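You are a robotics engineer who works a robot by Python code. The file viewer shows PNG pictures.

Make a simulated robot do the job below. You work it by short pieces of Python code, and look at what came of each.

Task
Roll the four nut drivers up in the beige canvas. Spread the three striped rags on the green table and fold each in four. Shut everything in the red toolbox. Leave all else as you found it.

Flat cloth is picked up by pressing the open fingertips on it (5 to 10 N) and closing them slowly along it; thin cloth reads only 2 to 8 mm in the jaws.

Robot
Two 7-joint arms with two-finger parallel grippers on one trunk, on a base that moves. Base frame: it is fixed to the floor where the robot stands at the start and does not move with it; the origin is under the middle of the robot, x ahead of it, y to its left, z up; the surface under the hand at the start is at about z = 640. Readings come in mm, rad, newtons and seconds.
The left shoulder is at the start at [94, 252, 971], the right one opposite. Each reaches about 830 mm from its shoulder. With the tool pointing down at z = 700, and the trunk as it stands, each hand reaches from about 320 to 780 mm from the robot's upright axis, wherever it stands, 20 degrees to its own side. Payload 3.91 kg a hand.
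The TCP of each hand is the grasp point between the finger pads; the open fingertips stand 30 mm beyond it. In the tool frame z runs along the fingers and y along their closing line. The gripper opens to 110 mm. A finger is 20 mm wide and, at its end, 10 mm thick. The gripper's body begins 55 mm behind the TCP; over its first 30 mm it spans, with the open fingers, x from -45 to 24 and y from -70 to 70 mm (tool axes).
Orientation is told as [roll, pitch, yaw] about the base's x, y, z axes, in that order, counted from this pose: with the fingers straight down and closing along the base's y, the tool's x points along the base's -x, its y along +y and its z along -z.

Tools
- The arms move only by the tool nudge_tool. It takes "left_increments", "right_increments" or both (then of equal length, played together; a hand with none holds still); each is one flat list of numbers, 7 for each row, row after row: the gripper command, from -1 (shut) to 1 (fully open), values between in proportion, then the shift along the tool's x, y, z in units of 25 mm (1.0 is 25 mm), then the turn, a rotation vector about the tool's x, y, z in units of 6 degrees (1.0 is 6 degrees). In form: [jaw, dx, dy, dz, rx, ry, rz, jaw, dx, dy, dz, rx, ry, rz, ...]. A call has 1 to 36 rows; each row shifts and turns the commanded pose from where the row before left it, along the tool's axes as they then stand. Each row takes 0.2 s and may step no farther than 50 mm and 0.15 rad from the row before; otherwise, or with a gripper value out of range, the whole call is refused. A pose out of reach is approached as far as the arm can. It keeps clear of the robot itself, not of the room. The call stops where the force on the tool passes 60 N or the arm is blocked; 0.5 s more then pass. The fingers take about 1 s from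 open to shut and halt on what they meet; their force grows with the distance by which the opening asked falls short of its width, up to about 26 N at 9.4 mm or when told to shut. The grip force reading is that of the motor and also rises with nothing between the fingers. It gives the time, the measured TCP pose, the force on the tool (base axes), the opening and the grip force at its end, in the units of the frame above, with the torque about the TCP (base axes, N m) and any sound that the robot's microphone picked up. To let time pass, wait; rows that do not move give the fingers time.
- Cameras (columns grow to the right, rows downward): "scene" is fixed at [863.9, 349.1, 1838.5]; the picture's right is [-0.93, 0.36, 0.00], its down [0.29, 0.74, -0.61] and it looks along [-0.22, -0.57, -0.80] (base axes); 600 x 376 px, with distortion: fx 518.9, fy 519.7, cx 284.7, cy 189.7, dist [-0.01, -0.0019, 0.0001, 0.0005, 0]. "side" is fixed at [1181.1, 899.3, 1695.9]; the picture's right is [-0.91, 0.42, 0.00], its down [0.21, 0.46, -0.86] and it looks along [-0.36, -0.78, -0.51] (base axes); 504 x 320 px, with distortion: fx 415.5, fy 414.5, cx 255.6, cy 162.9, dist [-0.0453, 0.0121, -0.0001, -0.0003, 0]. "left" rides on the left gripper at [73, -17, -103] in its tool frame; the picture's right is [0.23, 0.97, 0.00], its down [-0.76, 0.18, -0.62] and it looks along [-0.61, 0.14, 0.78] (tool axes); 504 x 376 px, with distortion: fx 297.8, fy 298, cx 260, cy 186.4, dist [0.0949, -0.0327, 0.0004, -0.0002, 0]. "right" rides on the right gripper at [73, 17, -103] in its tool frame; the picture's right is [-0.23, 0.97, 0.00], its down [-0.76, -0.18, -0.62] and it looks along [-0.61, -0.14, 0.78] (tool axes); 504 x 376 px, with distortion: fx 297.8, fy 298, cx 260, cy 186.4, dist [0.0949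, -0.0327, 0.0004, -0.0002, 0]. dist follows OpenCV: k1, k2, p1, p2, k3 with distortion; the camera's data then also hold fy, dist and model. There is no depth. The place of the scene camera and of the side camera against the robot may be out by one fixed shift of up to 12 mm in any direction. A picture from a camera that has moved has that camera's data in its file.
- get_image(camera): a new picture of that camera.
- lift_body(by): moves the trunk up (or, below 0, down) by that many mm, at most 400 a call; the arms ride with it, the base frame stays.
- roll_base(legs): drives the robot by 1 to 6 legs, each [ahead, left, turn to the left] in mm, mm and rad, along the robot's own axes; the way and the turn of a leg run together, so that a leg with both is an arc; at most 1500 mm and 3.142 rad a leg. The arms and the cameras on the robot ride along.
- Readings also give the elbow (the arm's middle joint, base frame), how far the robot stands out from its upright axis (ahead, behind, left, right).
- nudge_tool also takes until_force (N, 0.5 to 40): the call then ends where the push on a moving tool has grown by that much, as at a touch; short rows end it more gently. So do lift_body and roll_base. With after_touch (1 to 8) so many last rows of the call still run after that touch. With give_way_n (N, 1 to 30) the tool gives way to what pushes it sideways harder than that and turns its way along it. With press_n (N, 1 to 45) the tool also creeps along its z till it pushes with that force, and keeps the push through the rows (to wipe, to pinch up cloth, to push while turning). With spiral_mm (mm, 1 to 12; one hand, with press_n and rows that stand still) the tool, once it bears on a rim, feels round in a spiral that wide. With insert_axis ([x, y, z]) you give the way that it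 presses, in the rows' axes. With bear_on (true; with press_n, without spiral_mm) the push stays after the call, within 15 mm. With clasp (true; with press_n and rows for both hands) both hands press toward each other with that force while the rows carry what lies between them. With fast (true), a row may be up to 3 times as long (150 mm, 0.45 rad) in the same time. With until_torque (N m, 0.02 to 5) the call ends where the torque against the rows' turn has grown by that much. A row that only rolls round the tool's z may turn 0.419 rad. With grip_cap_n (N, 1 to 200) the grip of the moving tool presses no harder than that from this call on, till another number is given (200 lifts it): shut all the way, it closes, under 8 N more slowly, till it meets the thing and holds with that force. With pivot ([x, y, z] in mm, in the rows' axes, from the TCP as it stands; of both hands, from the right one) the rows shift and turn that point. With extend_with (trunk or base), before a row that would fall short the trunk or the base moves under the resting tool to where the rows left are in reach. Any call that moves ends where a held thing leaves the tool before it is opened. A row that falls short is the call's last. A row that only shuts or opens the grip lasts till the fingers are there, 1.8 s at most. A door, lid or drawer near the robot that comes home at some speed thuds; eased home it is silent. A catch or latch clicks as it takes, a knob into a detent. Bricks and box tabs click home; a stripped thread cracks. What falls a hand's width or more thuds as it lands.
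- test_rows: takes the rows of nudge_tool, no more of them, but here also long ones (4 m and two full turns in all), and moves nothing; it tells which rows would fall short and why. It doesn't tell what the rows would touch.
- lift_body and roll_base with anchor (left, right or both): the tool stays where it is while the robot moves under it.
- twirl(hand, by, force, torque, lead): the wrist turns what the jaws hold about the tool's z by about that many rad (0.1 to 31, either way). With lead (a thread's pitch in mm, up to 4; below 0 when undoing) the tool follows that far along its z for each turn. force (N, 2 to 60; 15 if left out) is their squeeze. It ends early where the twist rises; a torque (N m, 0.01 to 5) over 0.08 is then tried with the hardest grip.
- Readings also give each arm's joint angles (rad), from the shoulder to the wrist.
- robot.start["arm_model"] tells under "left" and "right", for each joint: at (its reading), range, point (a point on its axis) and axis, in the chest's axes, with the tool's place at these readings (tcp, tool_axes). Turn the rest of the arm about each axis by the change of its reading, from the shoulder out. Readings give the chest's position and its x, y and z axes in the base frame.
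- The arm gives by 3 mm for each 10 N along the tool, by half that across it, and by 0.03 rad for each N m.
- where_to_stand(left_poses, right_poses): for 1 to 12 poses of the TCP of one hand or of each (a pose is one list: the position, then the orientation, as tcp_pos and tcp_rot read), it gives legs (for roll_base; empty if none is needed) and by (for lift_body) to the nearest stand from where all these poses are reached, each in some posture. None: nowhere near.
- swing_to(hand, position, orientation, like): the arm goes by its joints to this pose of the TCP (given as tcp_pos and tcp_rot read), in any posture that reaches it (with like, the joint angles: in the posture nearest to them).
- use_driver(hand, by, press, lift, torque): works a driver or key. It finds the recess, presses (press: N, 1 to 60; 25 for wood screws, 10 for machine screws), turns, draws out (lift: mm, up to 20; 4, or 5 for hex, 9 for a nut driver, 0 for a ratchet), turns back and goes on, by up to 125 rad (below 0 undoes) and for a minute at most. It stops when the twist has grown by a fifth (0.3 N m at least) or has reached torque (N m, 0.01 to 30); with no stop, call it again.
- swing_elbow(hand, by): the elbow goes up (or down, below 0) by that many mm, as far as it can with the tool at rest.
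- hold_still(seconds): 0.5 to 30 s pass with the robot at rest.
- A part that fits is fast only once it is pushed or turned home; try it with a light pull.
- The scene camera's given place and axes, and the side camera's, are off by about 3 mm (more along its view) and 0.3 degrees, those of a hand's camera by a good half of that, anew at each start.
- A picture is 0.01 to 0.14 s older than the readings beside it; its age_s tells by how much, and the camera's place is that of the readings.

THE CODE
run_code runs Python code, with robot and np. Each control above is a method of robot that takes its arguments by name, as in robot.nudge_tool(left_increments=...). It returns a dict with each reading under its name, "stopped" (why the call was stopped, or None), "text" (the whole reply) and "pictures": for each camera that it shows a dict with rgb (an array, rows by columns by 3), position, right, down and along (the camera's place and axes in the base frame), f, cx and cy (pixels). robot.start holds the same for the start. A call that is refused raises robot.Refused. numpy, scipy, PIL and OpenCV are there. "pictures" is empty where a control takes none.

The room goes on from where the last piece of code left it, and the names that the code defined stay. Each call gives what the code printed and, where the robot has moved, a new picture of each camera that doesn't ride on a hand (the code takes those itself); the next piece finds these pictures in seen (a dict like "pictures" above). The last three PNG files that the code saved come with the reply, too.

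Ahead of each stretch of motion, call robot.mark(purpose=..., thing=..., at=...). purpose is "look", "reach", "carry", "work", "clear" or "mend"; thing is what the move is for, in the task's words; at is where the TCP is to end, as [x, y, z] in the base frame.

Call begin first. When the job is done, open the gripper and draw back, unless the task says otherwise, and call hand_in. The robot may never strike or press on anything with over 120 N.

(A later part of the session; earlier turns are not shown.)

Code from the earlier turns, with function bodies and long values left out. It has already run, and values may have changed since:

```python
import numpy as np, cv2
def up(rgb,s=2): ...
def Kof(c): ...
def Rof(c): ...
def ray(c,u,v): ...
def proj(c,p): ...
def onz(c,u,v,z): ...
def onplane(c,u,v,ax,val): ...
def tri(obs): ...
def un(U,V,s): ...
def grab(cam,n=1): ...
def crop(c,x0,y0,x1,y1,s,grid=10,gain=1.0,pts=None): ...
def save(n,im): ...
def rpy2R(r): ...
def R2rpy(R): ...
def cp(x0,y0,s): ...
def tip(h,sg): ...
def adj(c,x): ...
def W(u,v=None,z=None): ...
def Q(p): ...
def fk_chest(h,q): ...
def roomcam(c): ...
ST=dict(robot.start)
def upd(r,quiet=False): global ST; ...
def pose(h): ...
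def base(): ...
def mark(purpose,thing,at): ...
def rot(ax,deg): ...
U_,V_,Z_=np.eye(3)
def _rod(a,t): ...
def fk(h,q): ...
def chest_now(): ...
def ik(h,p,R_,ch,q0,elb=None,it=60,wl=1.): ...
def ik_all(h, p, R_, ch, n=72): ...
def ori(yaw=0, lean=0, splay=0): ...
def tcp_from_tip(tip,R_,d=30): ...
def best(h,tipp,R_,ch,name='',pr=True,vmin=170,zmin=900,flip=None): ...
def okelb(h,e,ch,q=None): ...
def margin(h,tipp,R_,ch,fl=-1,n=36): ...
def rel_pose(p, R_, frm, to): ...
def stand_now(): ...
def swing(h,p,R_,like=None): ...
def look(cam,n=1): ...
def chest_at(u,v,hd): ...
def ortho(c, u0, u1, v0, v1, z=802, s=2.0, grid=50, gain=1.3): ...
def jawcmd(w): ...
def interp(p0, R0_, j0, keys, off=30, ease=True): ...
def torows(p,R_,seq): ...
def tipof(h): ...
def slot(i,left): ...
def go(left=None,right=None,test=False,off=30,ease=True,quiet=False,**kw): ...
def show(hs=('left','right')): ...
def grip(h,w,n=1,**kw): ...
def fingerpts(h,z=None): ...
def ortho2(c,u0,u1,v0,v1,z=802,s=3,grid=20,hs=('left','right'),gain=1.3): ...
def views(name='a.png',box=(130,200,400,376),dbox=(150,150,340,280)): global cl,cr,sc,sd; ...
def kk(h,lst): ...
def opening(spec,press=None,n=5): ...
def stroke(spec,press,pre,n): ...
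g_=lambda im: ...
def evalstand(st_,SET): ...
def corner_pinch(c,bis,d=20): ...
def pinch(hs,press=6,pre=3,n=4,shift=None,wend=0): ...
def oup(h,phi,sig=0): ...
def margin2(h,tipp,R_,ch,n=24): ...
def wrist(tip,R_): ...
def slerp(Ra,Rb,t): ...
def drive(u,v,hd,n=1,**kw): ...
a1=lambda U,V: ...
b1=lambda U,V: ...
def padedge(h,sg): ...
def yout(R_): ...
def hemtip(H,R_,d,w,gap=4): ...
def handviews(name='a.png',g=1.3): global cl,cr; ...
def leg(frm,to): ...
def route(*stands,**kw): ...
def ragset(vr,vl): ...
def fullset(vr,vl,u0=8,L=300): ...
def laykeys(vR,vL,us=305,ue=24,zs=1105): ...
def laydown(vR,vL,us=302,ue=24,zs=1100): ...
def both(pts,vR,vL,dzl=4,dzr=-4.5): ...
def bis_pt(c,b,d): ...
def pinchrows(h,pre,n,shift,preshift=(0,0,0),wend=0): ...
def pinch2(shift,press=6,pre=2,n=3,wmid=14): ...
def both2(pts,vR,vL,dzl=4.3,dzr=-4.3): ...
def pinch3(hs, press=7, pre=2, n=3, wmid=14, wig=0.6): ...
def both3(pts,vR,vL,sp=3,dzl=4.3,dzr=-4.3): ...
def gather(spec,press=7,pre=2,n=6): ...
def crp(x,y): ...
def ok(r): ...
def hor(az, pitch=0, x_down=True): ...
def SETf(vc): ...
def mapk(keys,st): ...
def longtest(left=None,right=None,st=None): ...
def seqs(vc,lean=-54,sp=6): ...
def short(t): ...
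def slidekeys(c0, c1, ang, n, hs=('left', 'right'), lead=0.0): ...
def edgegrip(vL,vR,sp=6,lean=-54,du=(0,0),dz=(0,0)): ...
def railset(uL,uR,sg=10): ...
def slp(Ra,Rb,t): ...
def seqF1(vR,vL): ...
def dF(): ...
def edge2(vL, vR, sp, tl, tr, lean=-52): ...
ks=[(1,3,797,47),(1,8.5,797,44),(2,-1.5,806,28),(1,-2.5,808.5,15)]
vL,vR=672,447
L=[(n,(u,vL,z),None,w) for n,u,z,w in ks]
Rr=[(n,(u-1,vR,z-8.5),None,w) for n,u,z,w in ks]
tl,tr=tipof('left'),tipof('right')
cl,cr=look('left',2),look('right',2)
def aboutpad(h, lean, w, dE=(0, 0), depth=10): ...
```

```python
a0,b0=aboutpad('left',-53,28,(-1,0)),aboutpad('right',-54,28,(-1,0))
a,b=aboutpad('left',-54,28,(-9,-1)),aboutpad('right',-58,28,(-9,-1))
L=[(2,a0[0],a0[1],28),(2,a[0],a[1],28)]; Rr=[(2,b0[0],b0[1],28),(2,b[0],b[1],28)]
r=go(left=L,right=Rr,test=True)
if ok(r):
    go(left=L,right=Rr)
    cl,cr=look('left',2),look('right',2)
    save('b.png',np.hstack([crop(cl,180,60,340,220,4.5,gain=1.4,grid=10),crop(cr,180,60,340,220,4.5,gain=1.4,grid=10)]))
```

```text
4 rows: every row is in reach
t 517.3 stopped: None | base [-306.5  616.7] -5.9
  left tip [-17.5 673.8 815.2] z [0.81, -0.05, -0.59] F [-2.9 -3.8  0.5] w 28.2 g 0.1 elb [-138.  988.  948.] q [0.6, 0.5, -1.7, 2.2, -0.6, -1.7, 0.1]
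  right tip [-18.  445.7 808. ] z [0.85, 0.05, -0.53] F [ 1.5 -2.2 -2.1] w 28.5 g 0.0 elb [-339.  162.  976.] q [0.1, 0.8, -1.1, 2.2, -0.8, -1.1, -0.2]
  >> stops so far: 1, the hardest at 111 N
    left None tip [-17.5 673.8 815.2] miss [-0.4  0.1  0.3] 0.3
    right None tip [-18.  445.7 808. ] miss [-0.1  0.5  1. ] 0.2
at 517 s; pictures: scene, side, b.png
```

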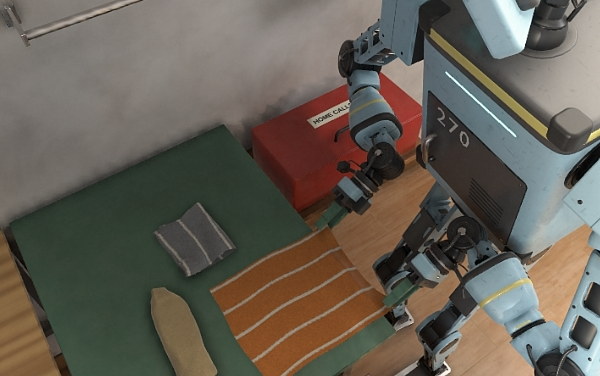

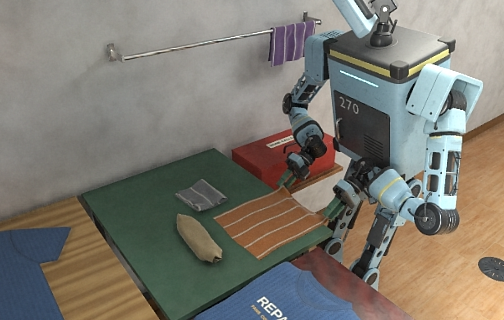

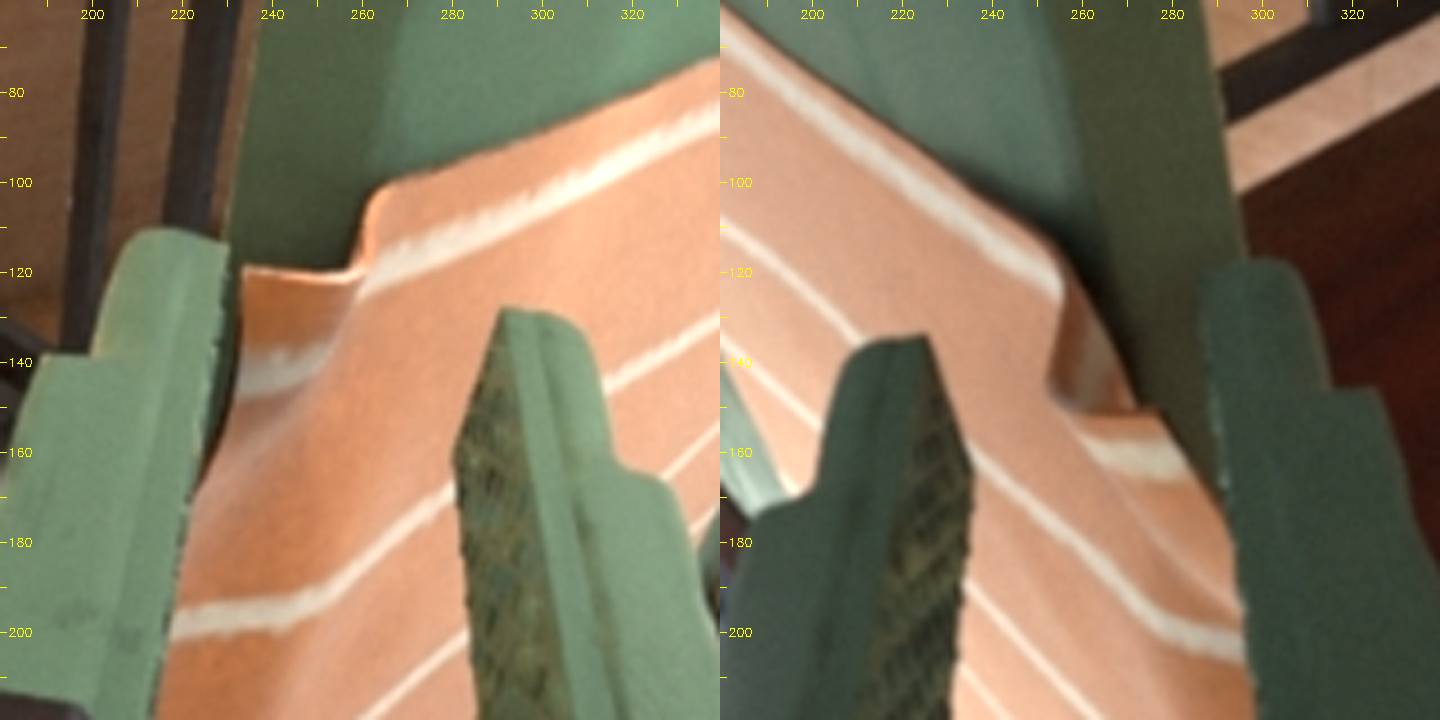

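```python
pl,Rl=pose('left'); pr,Rr_=pose('right')
tl,tr=tipof('left'),tipof('right')
go(left=[(3,tl+19*Rl[:,2]+[0,-1,0],None,None)],right=[(3,tr+17*Rr_[:,2]+[0,2,0],None,None)])
cl,cr=look('left',2),look('right',2)
save('b.png',np.hstack([crop(cl,180,70,340,240,4.5,gain=1.4,grid=10),crop(cr,180,70,340,240,4.5,gain=1.4,grid=10)]))
```

```text
t 518.4 stopped: None | base [-306.5  616.7] -5.9
  left tip [ -2.3 671.4 804.1] z [0.81, -0.05, -0.59] F [-3.  -3.9  0.2] w 28.2 g 0.2 elb [-130.  986.  951.] q [0.6, 0.5, -1.7, 2.1, -0.6, -1.7, 0.1]
  right tip [ -3.4 448.5 798.1] z [0.85, 0.05, -0.53] F [ 1.6 -2.2 -1.9] w 28.5 g 0.0 elb [-327.  167.  971.] q [0.2, 0.7, -1.1, 2.2, -0.7, -1.1, -0.2]
  >> stops so far: 1, the hardest at 111 N
    left None tip [ -2.3 671.4 804.1] miss [-0.1 -0.4  0. ] 0.0
    right None tip [ -3.4 448.5 798.1] miss [ 0.3 -0.1 -0.9] 0.0
at 518 s; pictures: scene, side, b.png
```

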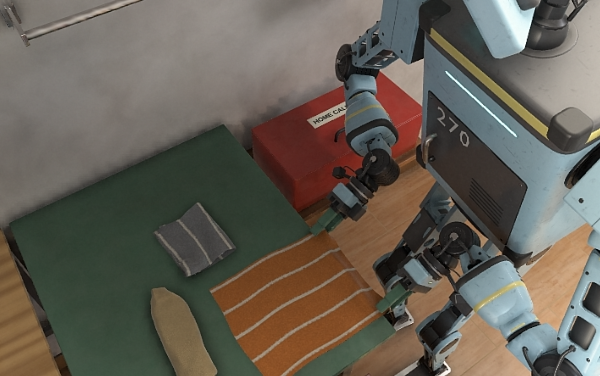

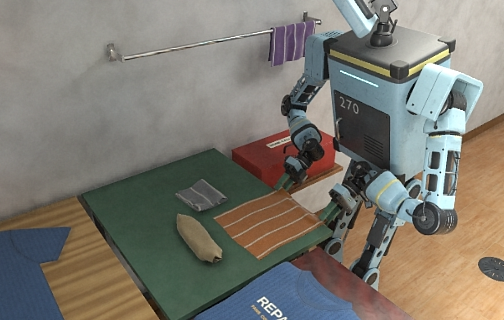

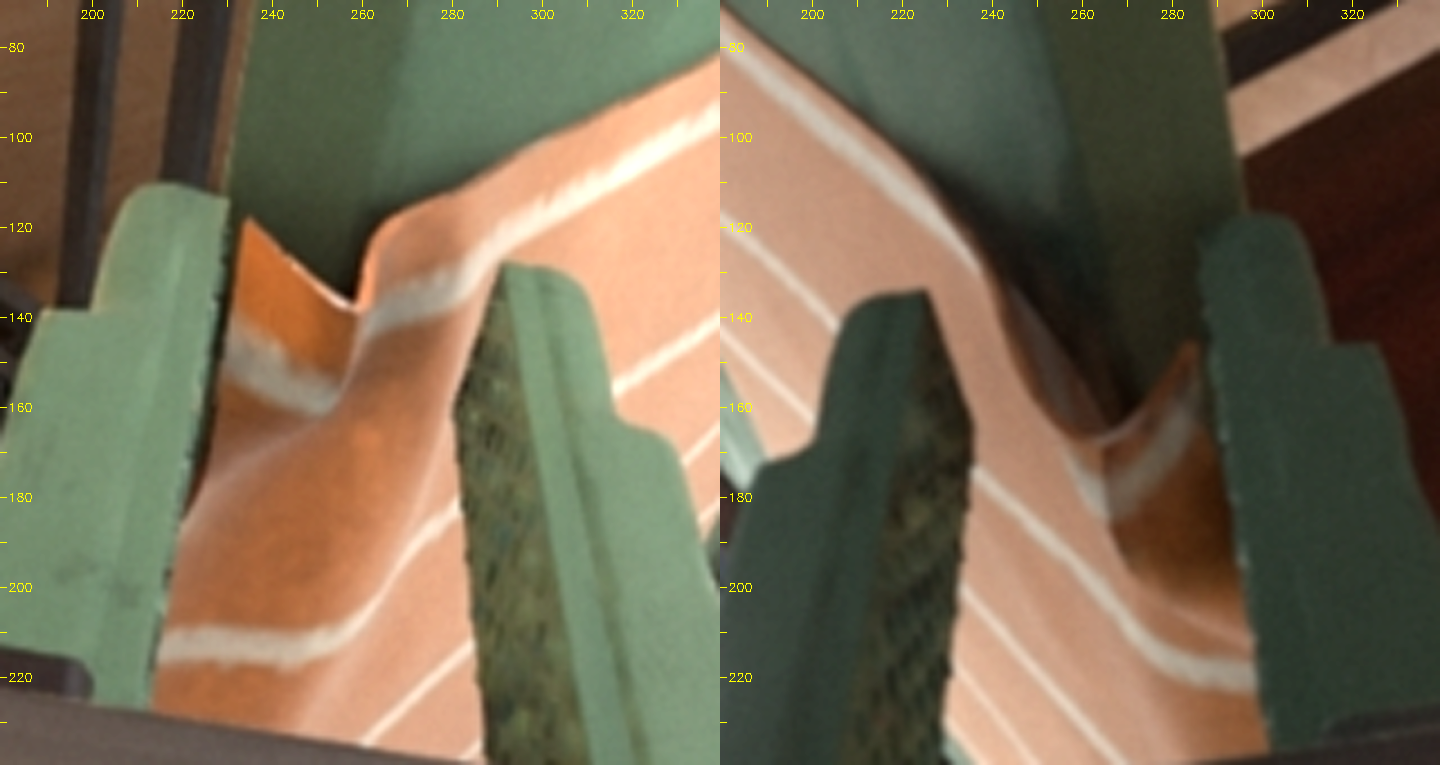

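```python
L=[(2,(-16,672,815),ori(-90,-53,3),28),(3,(-11.5,672,829),ori(-90,-52,3),26)]
Rr=[(2,(-17,447,807),ori(90,-56,-3),28),(3,(-11.5,447,821),ori(90,-54,-3),26)]
r=go(left=L,right=Rr,test=True)
if ok(r):
    go(left=L,right=Rr)
    cl,cr=look('left',2),look('right',2)
    save('b.png',np.hstack([crop(cl,180,70,340,240,4.5,gain=1.4,grid=10),crop(cr,180,70,340,240,4.5,gain=1.4,grid=10)]))
```

```text
5 rows: every row is in reach
t 520.0 stopped: None | base [-306.5  616.7] -5.9
  left tip [-11.5 672.3 828.9] z [0.79, -0.05, -0.61] F [-3.4 -3.6  0.2] w 25.3 g 0.1 elb [-131.  988.  951.] q [0.6, 0.5, -1.6, 2.2, -0.6, -1.8, 0.0]
  right tip [-12.1 446.8 822. ] z [0.81, 0.05, -0.59] F [ 1.7 -2.  -2.2] w 25.4 g 0.1 elb [-324.  159.  977.] q [0.2, 0.8, -1.1, 2.3, -0.6, -1.2, -0.3]
  >> stops so far: 1, the hardest at 111 N
    left None tip [-11.5 672.3 828.9] miss [-0.1  0.4 -0.2] 0.4
    right None tip [-12.1 446.8 822. ] miss [-0.6 -0.2  1. ] 0.1
at 520 s; pictures: scene, side, b.png
```

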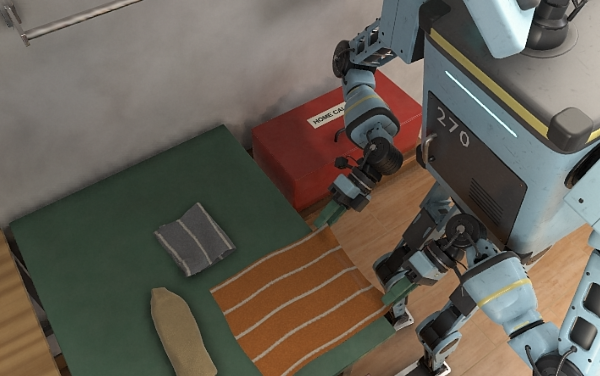

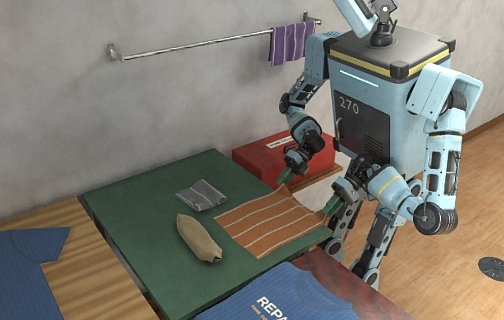

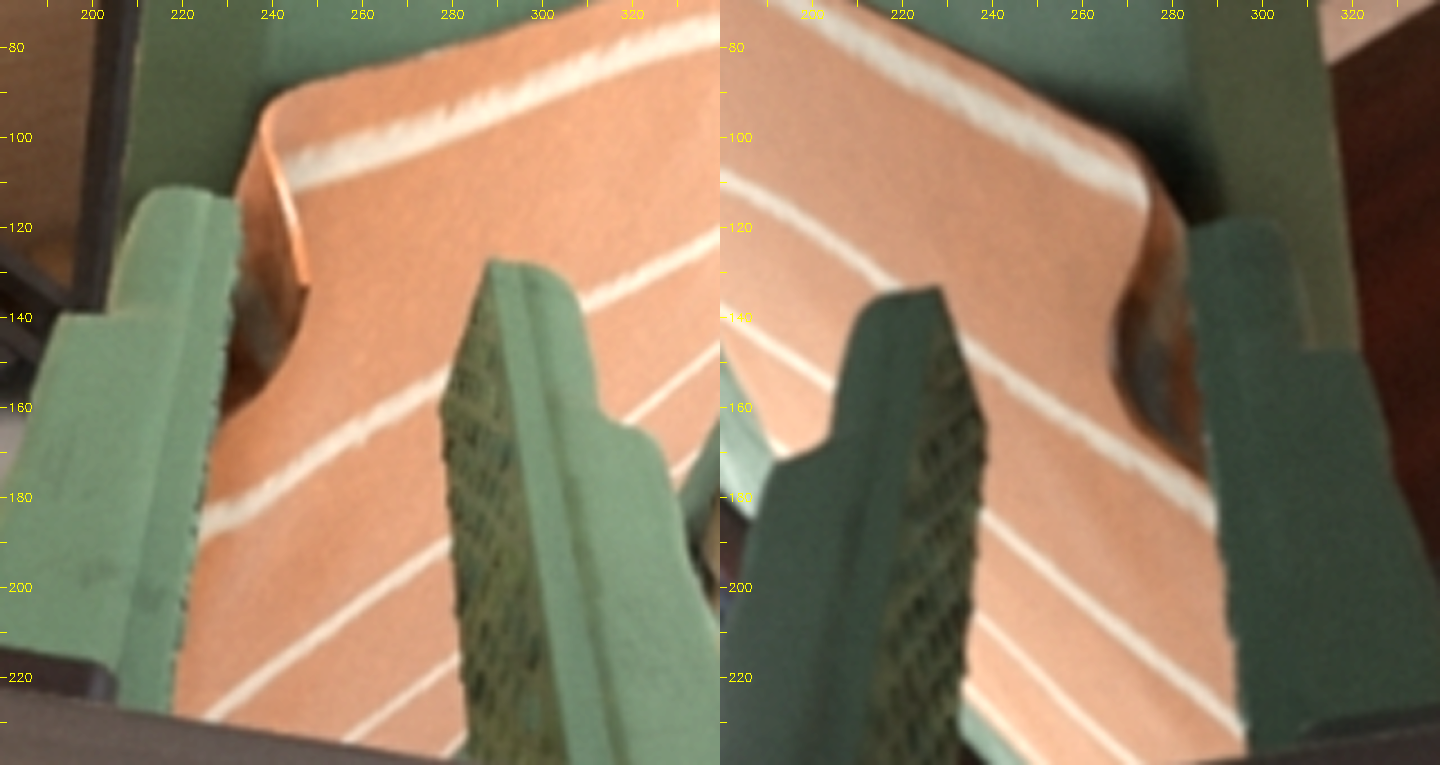

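```python
pl,Rl=pose('left'); pr,Rr_=pose('right')
tl,tr=tipof('left'),tipof('right')
mark('reach','orange striped rag',(-42,558,832))
go(left=[(4,tl-11*Rl[:,1],None,0)],right=[(4,tr+11*Rr_[:,1],None,0)],ease=False)
cl,cr,sc=look('left',2),look('right',2),look('scene',2)
save('b.png',np.hstack([crop(cl,180,70,340,240,4.5,gain=1.4,grid=10),crop(cr,180,70,340,240,4.5,gain=1.4,grid=10)]))
save('a.png',np.hstack([ortho2(sc,-50,340,390,730,802,2),ortho2(look('side',2),-50,340,390,730,802,2)]))
```

```text
t 521.3 stopped: None | base [-306.5  616.7] -5.9
  left tip [-17.9 671.9 820.2] z [0.79, -0.05, -0.62] F [-3.  -3.6  0.5] w 1.9 g 22.6 elb [-135.  987.  949.] q [0.6, 0.5, -1.6, 2.2, -0.6, -1.8, 0.0]
  right tip [-18.2 447.2 813.3] z [0.81, 0.05, -0.59] F [ 1.9 -2.2 -1.9] w 1.9 g 21.3 elb [-330.  159.  977.] q [0.2, 0.8, -1.1, 2.3, -0.6, -1.2, -0.2]
  >> stops so far: 1, the hardest at 111 N
    left None tip [-17.9 671.9 820.2] miss [ 0.4 -0.5  0.2] 0.5
    right None tip [-18.2 447.2 813.3] miss [0.4 0.3 0.2] 0.0
at 521 s; pictures: scene, side, b.png, a.png
```

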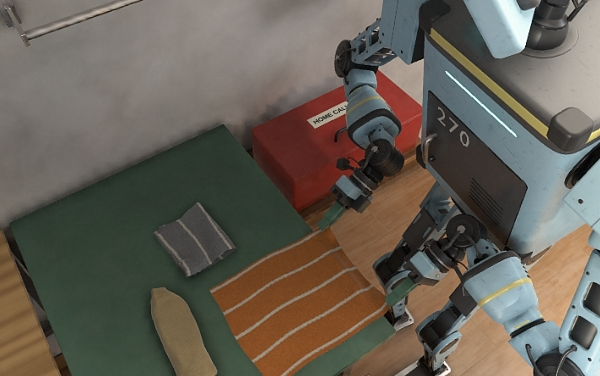

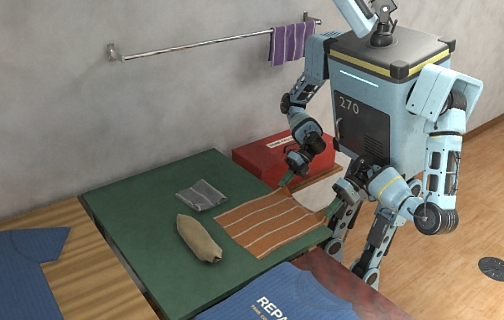

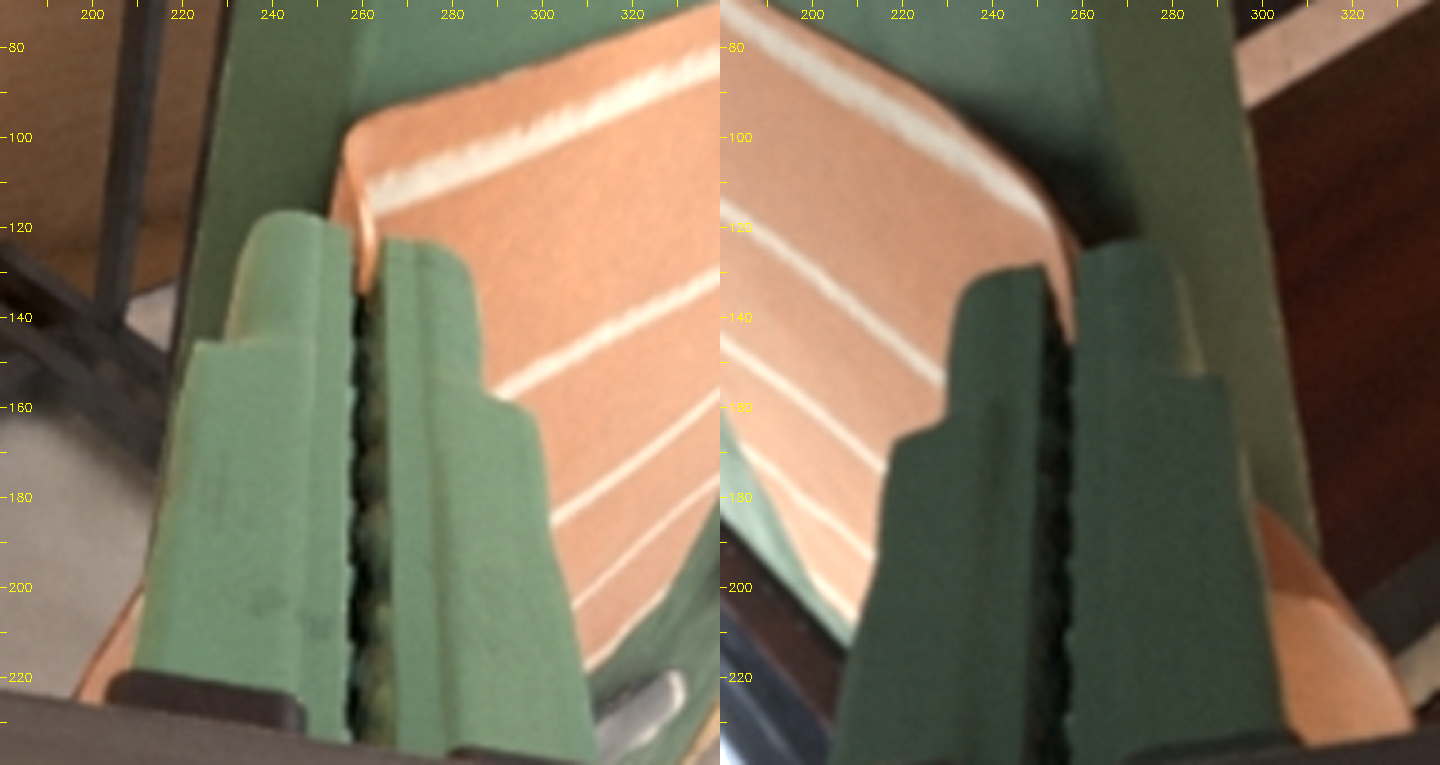

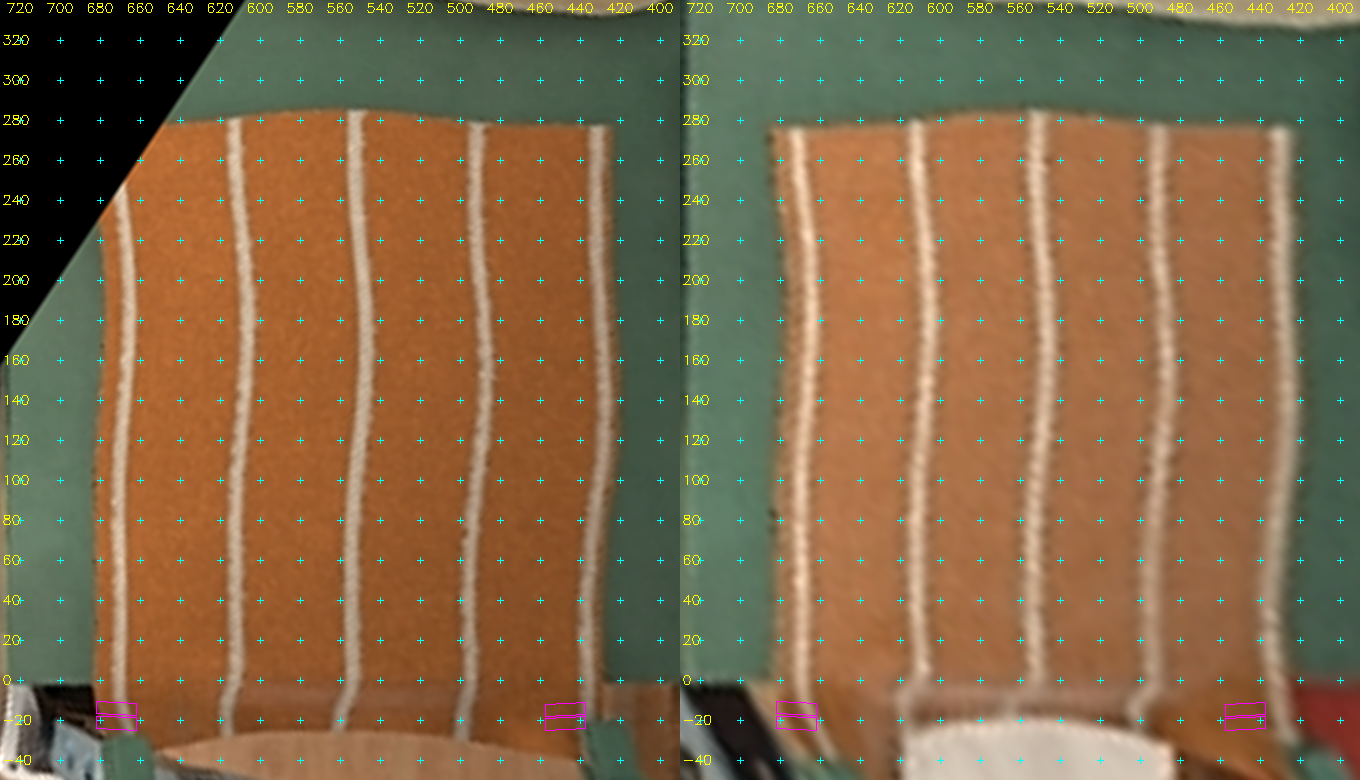

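```python
vR,vL=441,672
pts=[(2,0,848,-44),(3,48,900,-28),(3,112,946,-8),(4,196,892,4),(4,252,813,10)]
L,Rr=both3(pts,vR,vL,sp=2)
L=[(n,(p[0],671,p[2]) if i>2 else p,R_,j) for i,(n,p,R_,j) in enumerate(L)]
r=go(left=L,right=Rr,test=True)
if ok(r):
    mark('work','orange striped rag',(257,556,843))
    go(left=L,right=Rr)
    sc,sd,cl,cr=look('scene',3),look('side',3),look('left',2),look('right',2)
    save('a.png',np.hstack([ortho2(sc,70,340,390,720,802,2.4),ortho2(sd,70,340,390,720,802,2.4)]))
    save('b.png',np.hstack([crop(cl,100,20,420,260,2.4,gain=1.3,grid=20),crop(cr,100,20,420,260,2.4,gain=1.3,grid=20)]))
```

```text
16 rows: every row is in reach
t 525.1 stopped: None | base [-306.5  616.7] -5.9
  left tip [251.4 670.5 817.5] z [-0.17, -0.04, -0.98] F [-3.8 -5.3  0.2] w 1.9 g 22.7 elb [  42.  855. 1087.] q [1.3, 0.1, -1.1, 0.8, 1.1, -1.6, -0.9]
  right tip [251.9 439.8 808.5] z [-0.17, 0.04, -0.98] F [ 2.5 -3.7 -2.6] w 1.9 g 21.4 elb [  -0.  370. 1108.] q [1.4, -0.0, -1.1, 0.4, 1.0, -1.5, -1.3]
  >> stops so far: 1, the hardest at 111 N
    left None tip [251.4 670.5 817.5] miss [-0.6 -0.5  0.2] 0.3
    right None tip [251.9 439.8 808.5] miss [-0.2 -1.2 -0.2] 0.1
at 525 s; pictures: scene, side, a.png, b.png
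```

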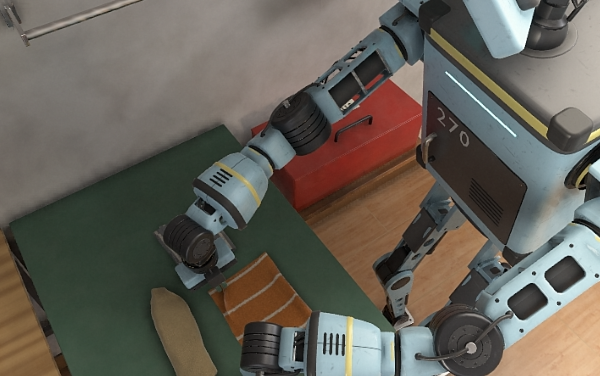

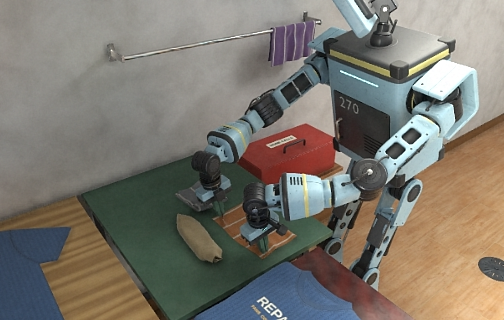

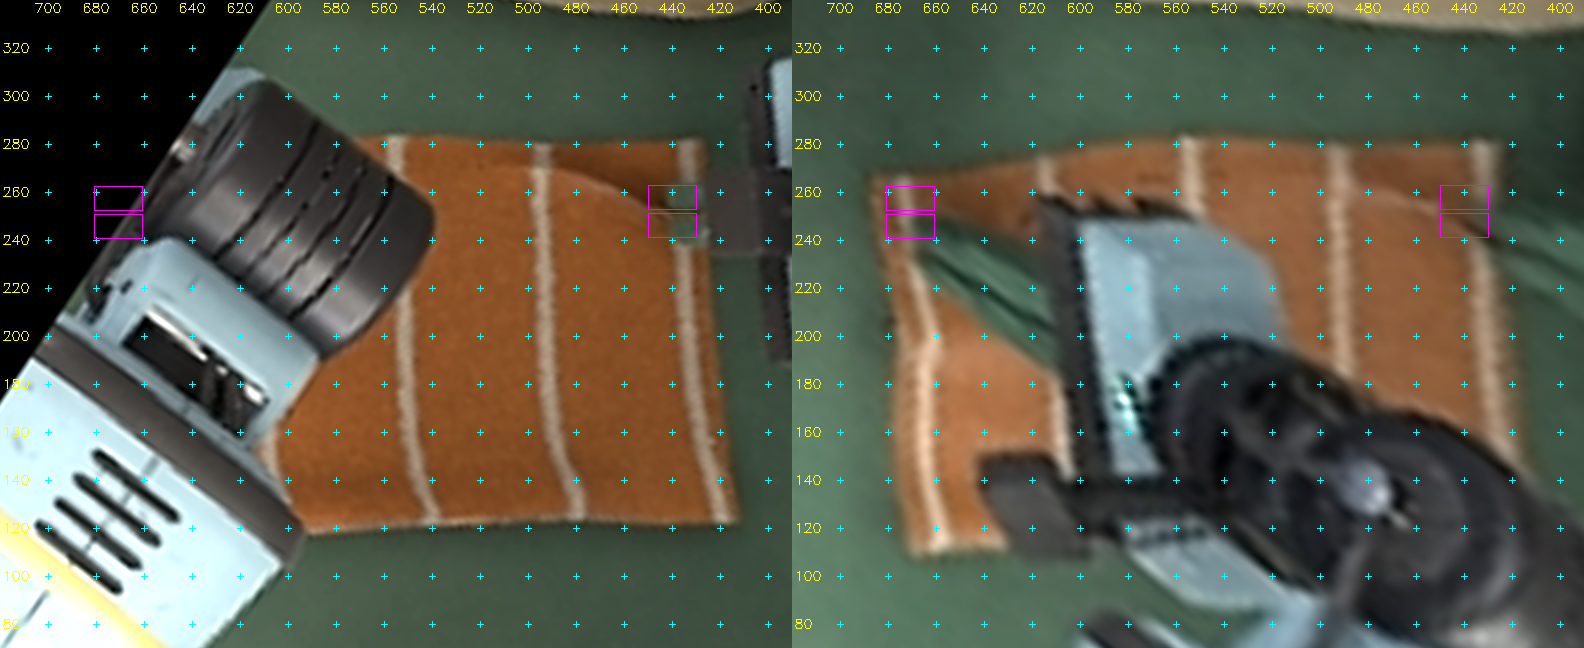

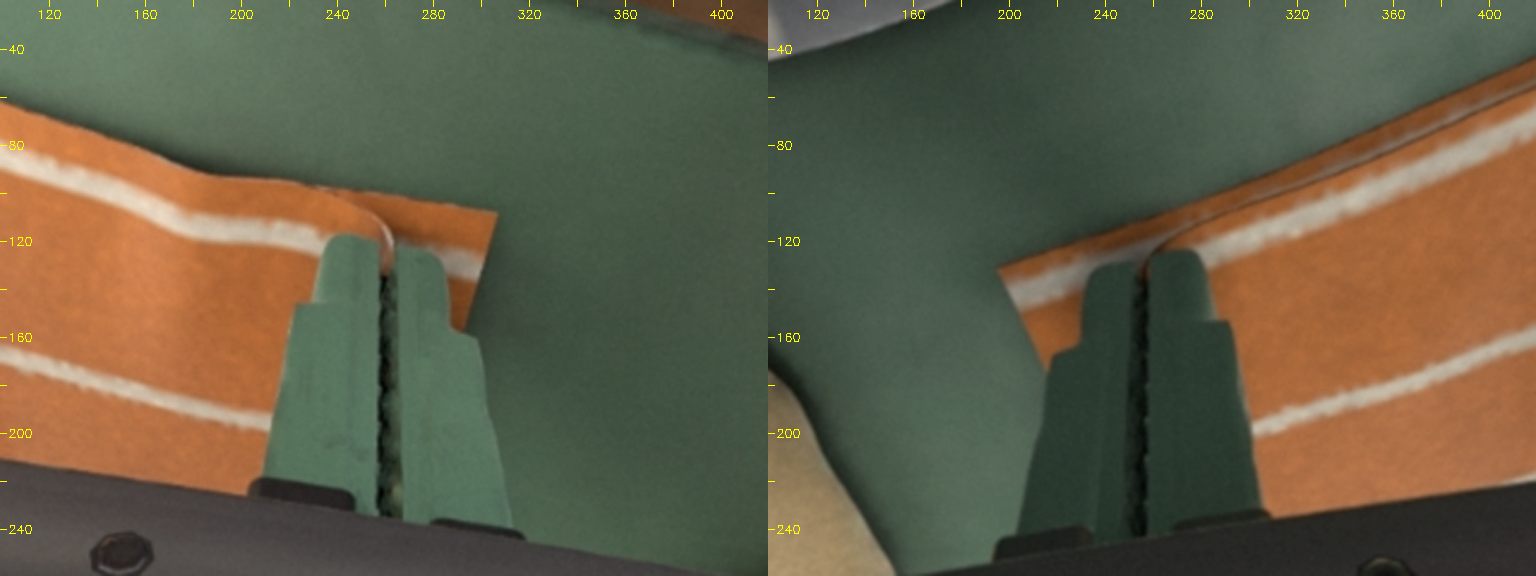

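```python
L=[(1,(251,673,816),ori(-90,12,2),0),(3,(264,673,816),ori(-90,12,2),28),(2,(266,668,846),ori(-90,6,2),40),(4,(204,627,836),ori(-90,0,0),76)]
Rr=[(1,(260,439,808),ori(90,7,-2),0),(3,(274,439,808),ori(90,3,-2),28),(2,(274,444,840),ori(90,0,-2),40),(4,(206,485,828),ori(90,0,0),76)]
r=go(left=L,right=Rr,test=True)
if ok(r):
    mark('clear','orange striped rag',(205,556,862))
    go(left=L,right=Rr)
    sc,sd,cl,cr=look('scene',3),look('side',3),look('left',2),look('right',2)
    save('a.png',np.hstack([ortho2(sc,70,340,390,720,802,2.4),ortho2(sd,70,340,390,720,802,2.4)]))
    save('b.png',np.hstack([ortho2(cl,70,340,390,720,807,2.4),ortho2(cr,70,340,390,720,799,2.4)]))
```

```text
10 rows: every row is in reach
t 527.8 stopped: None | base [-306.5  616.7] -5.9
  left tip [204.3 627.2 836.2] z [0.0, 0.0, -1.0] F [-3.8 -5.4  0.3] w 75.8 g 0.1 elb [  29.  881. 1064.] q [1.2, 0.2, -1.2, 1.3, 1.0, -1.6, -0.5]
  right tip [206.1 485.5 827.4] z [-0.0, 0.0, -1.0] F [ 2.4 -3.3 -2.6] w 76.5 g 0.1 elb [ -37.  296. 1057.] q [1.2, 0.2, -1.1, 1.2, 0.9, -1.6, -0.8]
  >> stops so far: 1, the hardest at 111 N
    left None tip [204.3 627.2 836.2] miss [0.3 0.2 0.2] 0.0
    right None tip [206.1 485.5 827.4] miss [ 0.2  0.4 -0.6] 0.2
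at 528 s; pictures: scene, side, a.png, b.png
```

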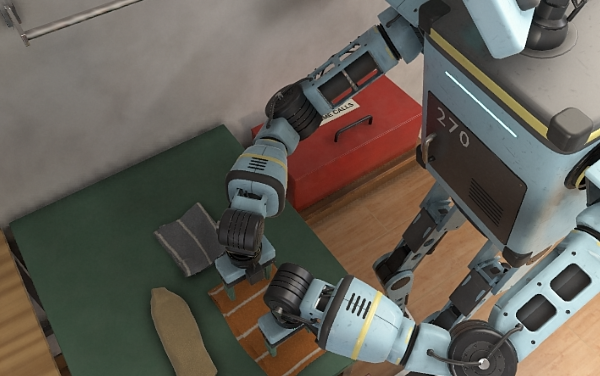

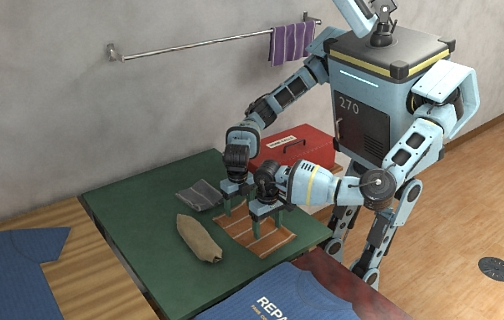

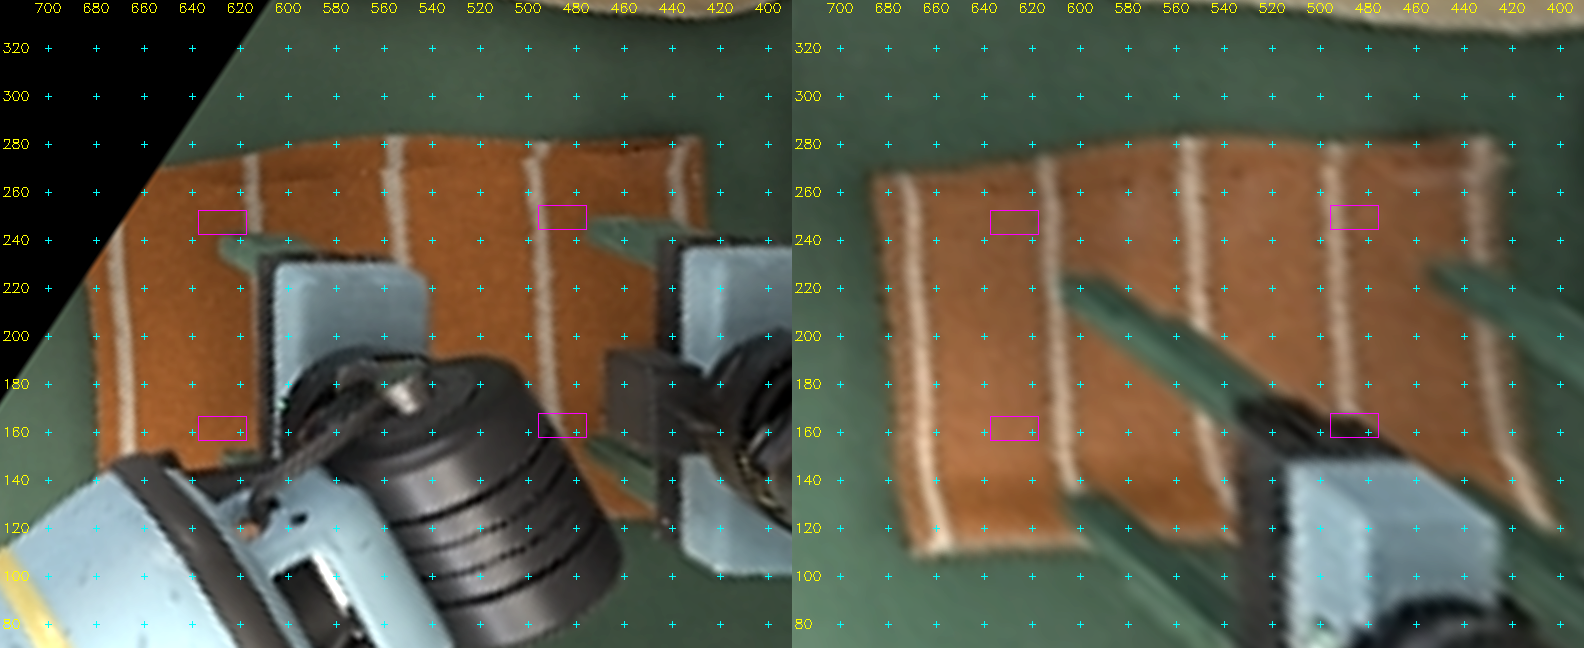

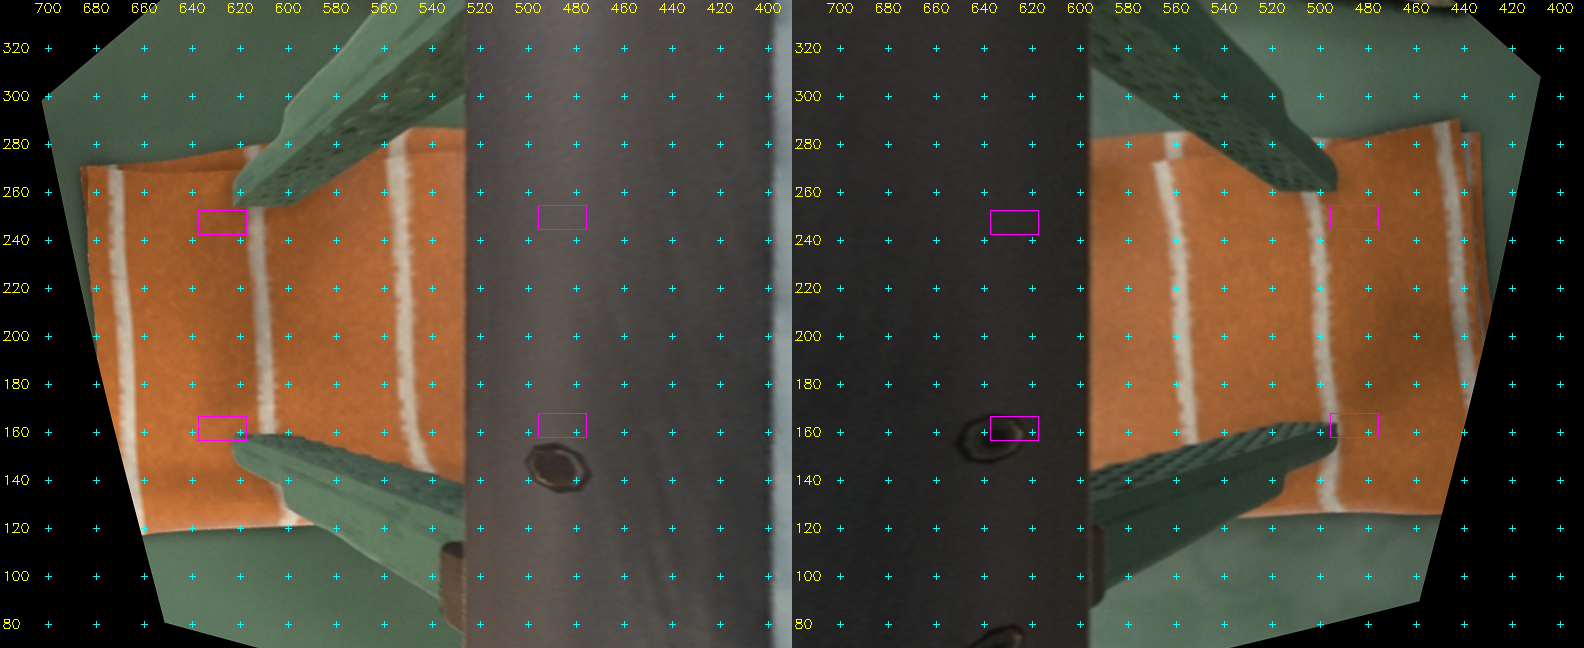

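```python
mark('work','orange striped rag',(203,556,832))
F0={h:np.array(ST[h+'_wrist_force']) for h in('left','right')}
go(left=[(3,(201,626,806.8),None,76)],right=[(3,(206,486,798.8),None,76)],quiet=True); print(dF())
grip('both',76,3,press_n=3.4); print(dF())
def slide2(tL,tR,ang,n):
    a,b=tipof('left'),tipof('right'); Ra,Rb=pose('left')[1],pose('right')[1]
    c0=(a+b)/2; c1=(np.array([*tL,a[2]])+[*tR,b[2]])/2; d0=(a-b)[:2]; d1=np.array(tL,float)-tR
    a0,a1=np.arctan2(d0[1],d0[0]),np.arctan2(d1[1],d1[0]); L=[];Rr=[]
    for i in range(1,n+1):
        s=i/n; s=.5*s+.5*(3*s*s-2*s**3); an=a0+(a1-a0)*s; r=(np.linalg.norm(d0)*(1-s)+np.linalg.norm(d1)*s)/2
        c=c0+(c1-c0)*s; d=r*np.array([np.cos(an),np.sin(an)]); Rz=rot(Z_,ang*s)
        L.append((1,(*(c[:2]+d),a[2]),Rz@Ra,None)); Rr.append((1,(*(c[:2]-d),b[2]),Rz@Rb,None))
    return L,Rr
L,Rr=slide2((185,555),(33,555),-92,16)
r=go(left=L,right=Rr,test=True,ease=False)
```

```text
{'left': [0.1, -0.0, 0.7], 'right': [-0.3, 0.1, -0.1]}
t 529.6 stopped: None | base [-306.5  616.7] -5.9
  left tip [200.8 625.8 806.2] z [0.0, -0.0, -1.0] F [-3.2 -4.7  3.7] w 75.8 g 0.5 elb [  22.  876. 1053.] q [1.2, 0.2, -1.2, 1.2, 0.9, -1.5, -0.5]
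  right tip [206.5 485.9 796.8] z [0.0, 0.0, -1.0] F [-0.1 -4.7  7.6] w 76.3 g 0.1 elb [ -41.  304. 1048.] q [1.2, 0.2, -1.1, 1.1, 0.9, -1.5, -0.9]
  >> stops so far: 1, the hardest at 111 N
{'left': [0.6, 0.7, 3.4], 'right': [-2.5, -1.4, 10.2]}
16 rows: every row is in reach
at 530 s; pictures: scene, side
```

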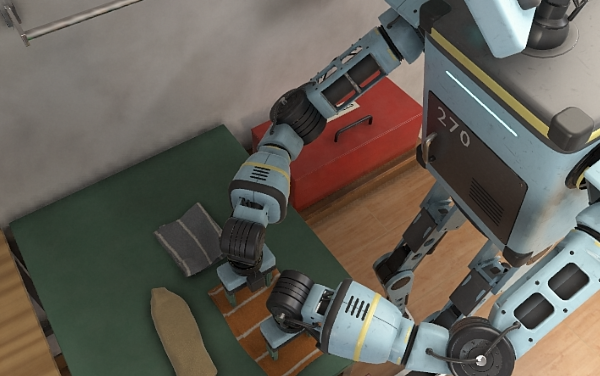

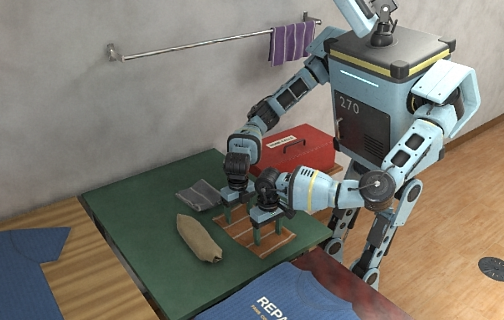

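```python
mark('work','orange striped rag',(109,555,832))
r=go(left=L,right=Rr,ease=False,press_n=3.2)
sc,sd,cl,cr=look('scene',2),look('side',3),look('left',1),look('right',1)
save('a.png',np.hstack([ortho2(sd,-60,280,420,700,802,2.2),crop(sd,222,175,328,258,9,gain=1.4)[:748].repeat(1,0) if False else np.pad(crop(sd,222,175,328,258,9,gain=1.4),((0,1),(0,0),(0,0)))]))
save('b.png',np.hstack([ortho2(cl,-60,280,420,700,807,2.5),ortho2(cr,-60,280,420,700,798,2.5)]))
```

```text
t 533.4 stopped: None | base [-306.5  616.7] -5.9
  left tip [185.8 555.4 806.4] z [-0.0, -0.0, -1.0] F [-5.4 -5.6  2.1] w 75.8 g 0.0 elb [  34.  820. 1080.] q [1.3, 0.0, -1.4, 1.1, 1.1, -1.4, -2.0]
  right tip [ 33.6 554.5 798.6] z [-0.0, -0.01, -1.0] F [ 0.2 -4.   3.8] w 76.2 g 0.0 elb [-159.  328.  941.] q [0.7, 0.1, -0.9, 1.8, 0.4, -1.9, 0.9]
  >> stops so far: 1, the hardest at 111 N
    left None tip [185.8 555.4 806.4] miss [0.8 0.4 0.2] 0.2
    right None tip [ 33.6 554.5 798.6] miss [ 0.7 -0.4  1.8] 0.3
at 534 s; pictures: scene, side, a.png, b.png
```

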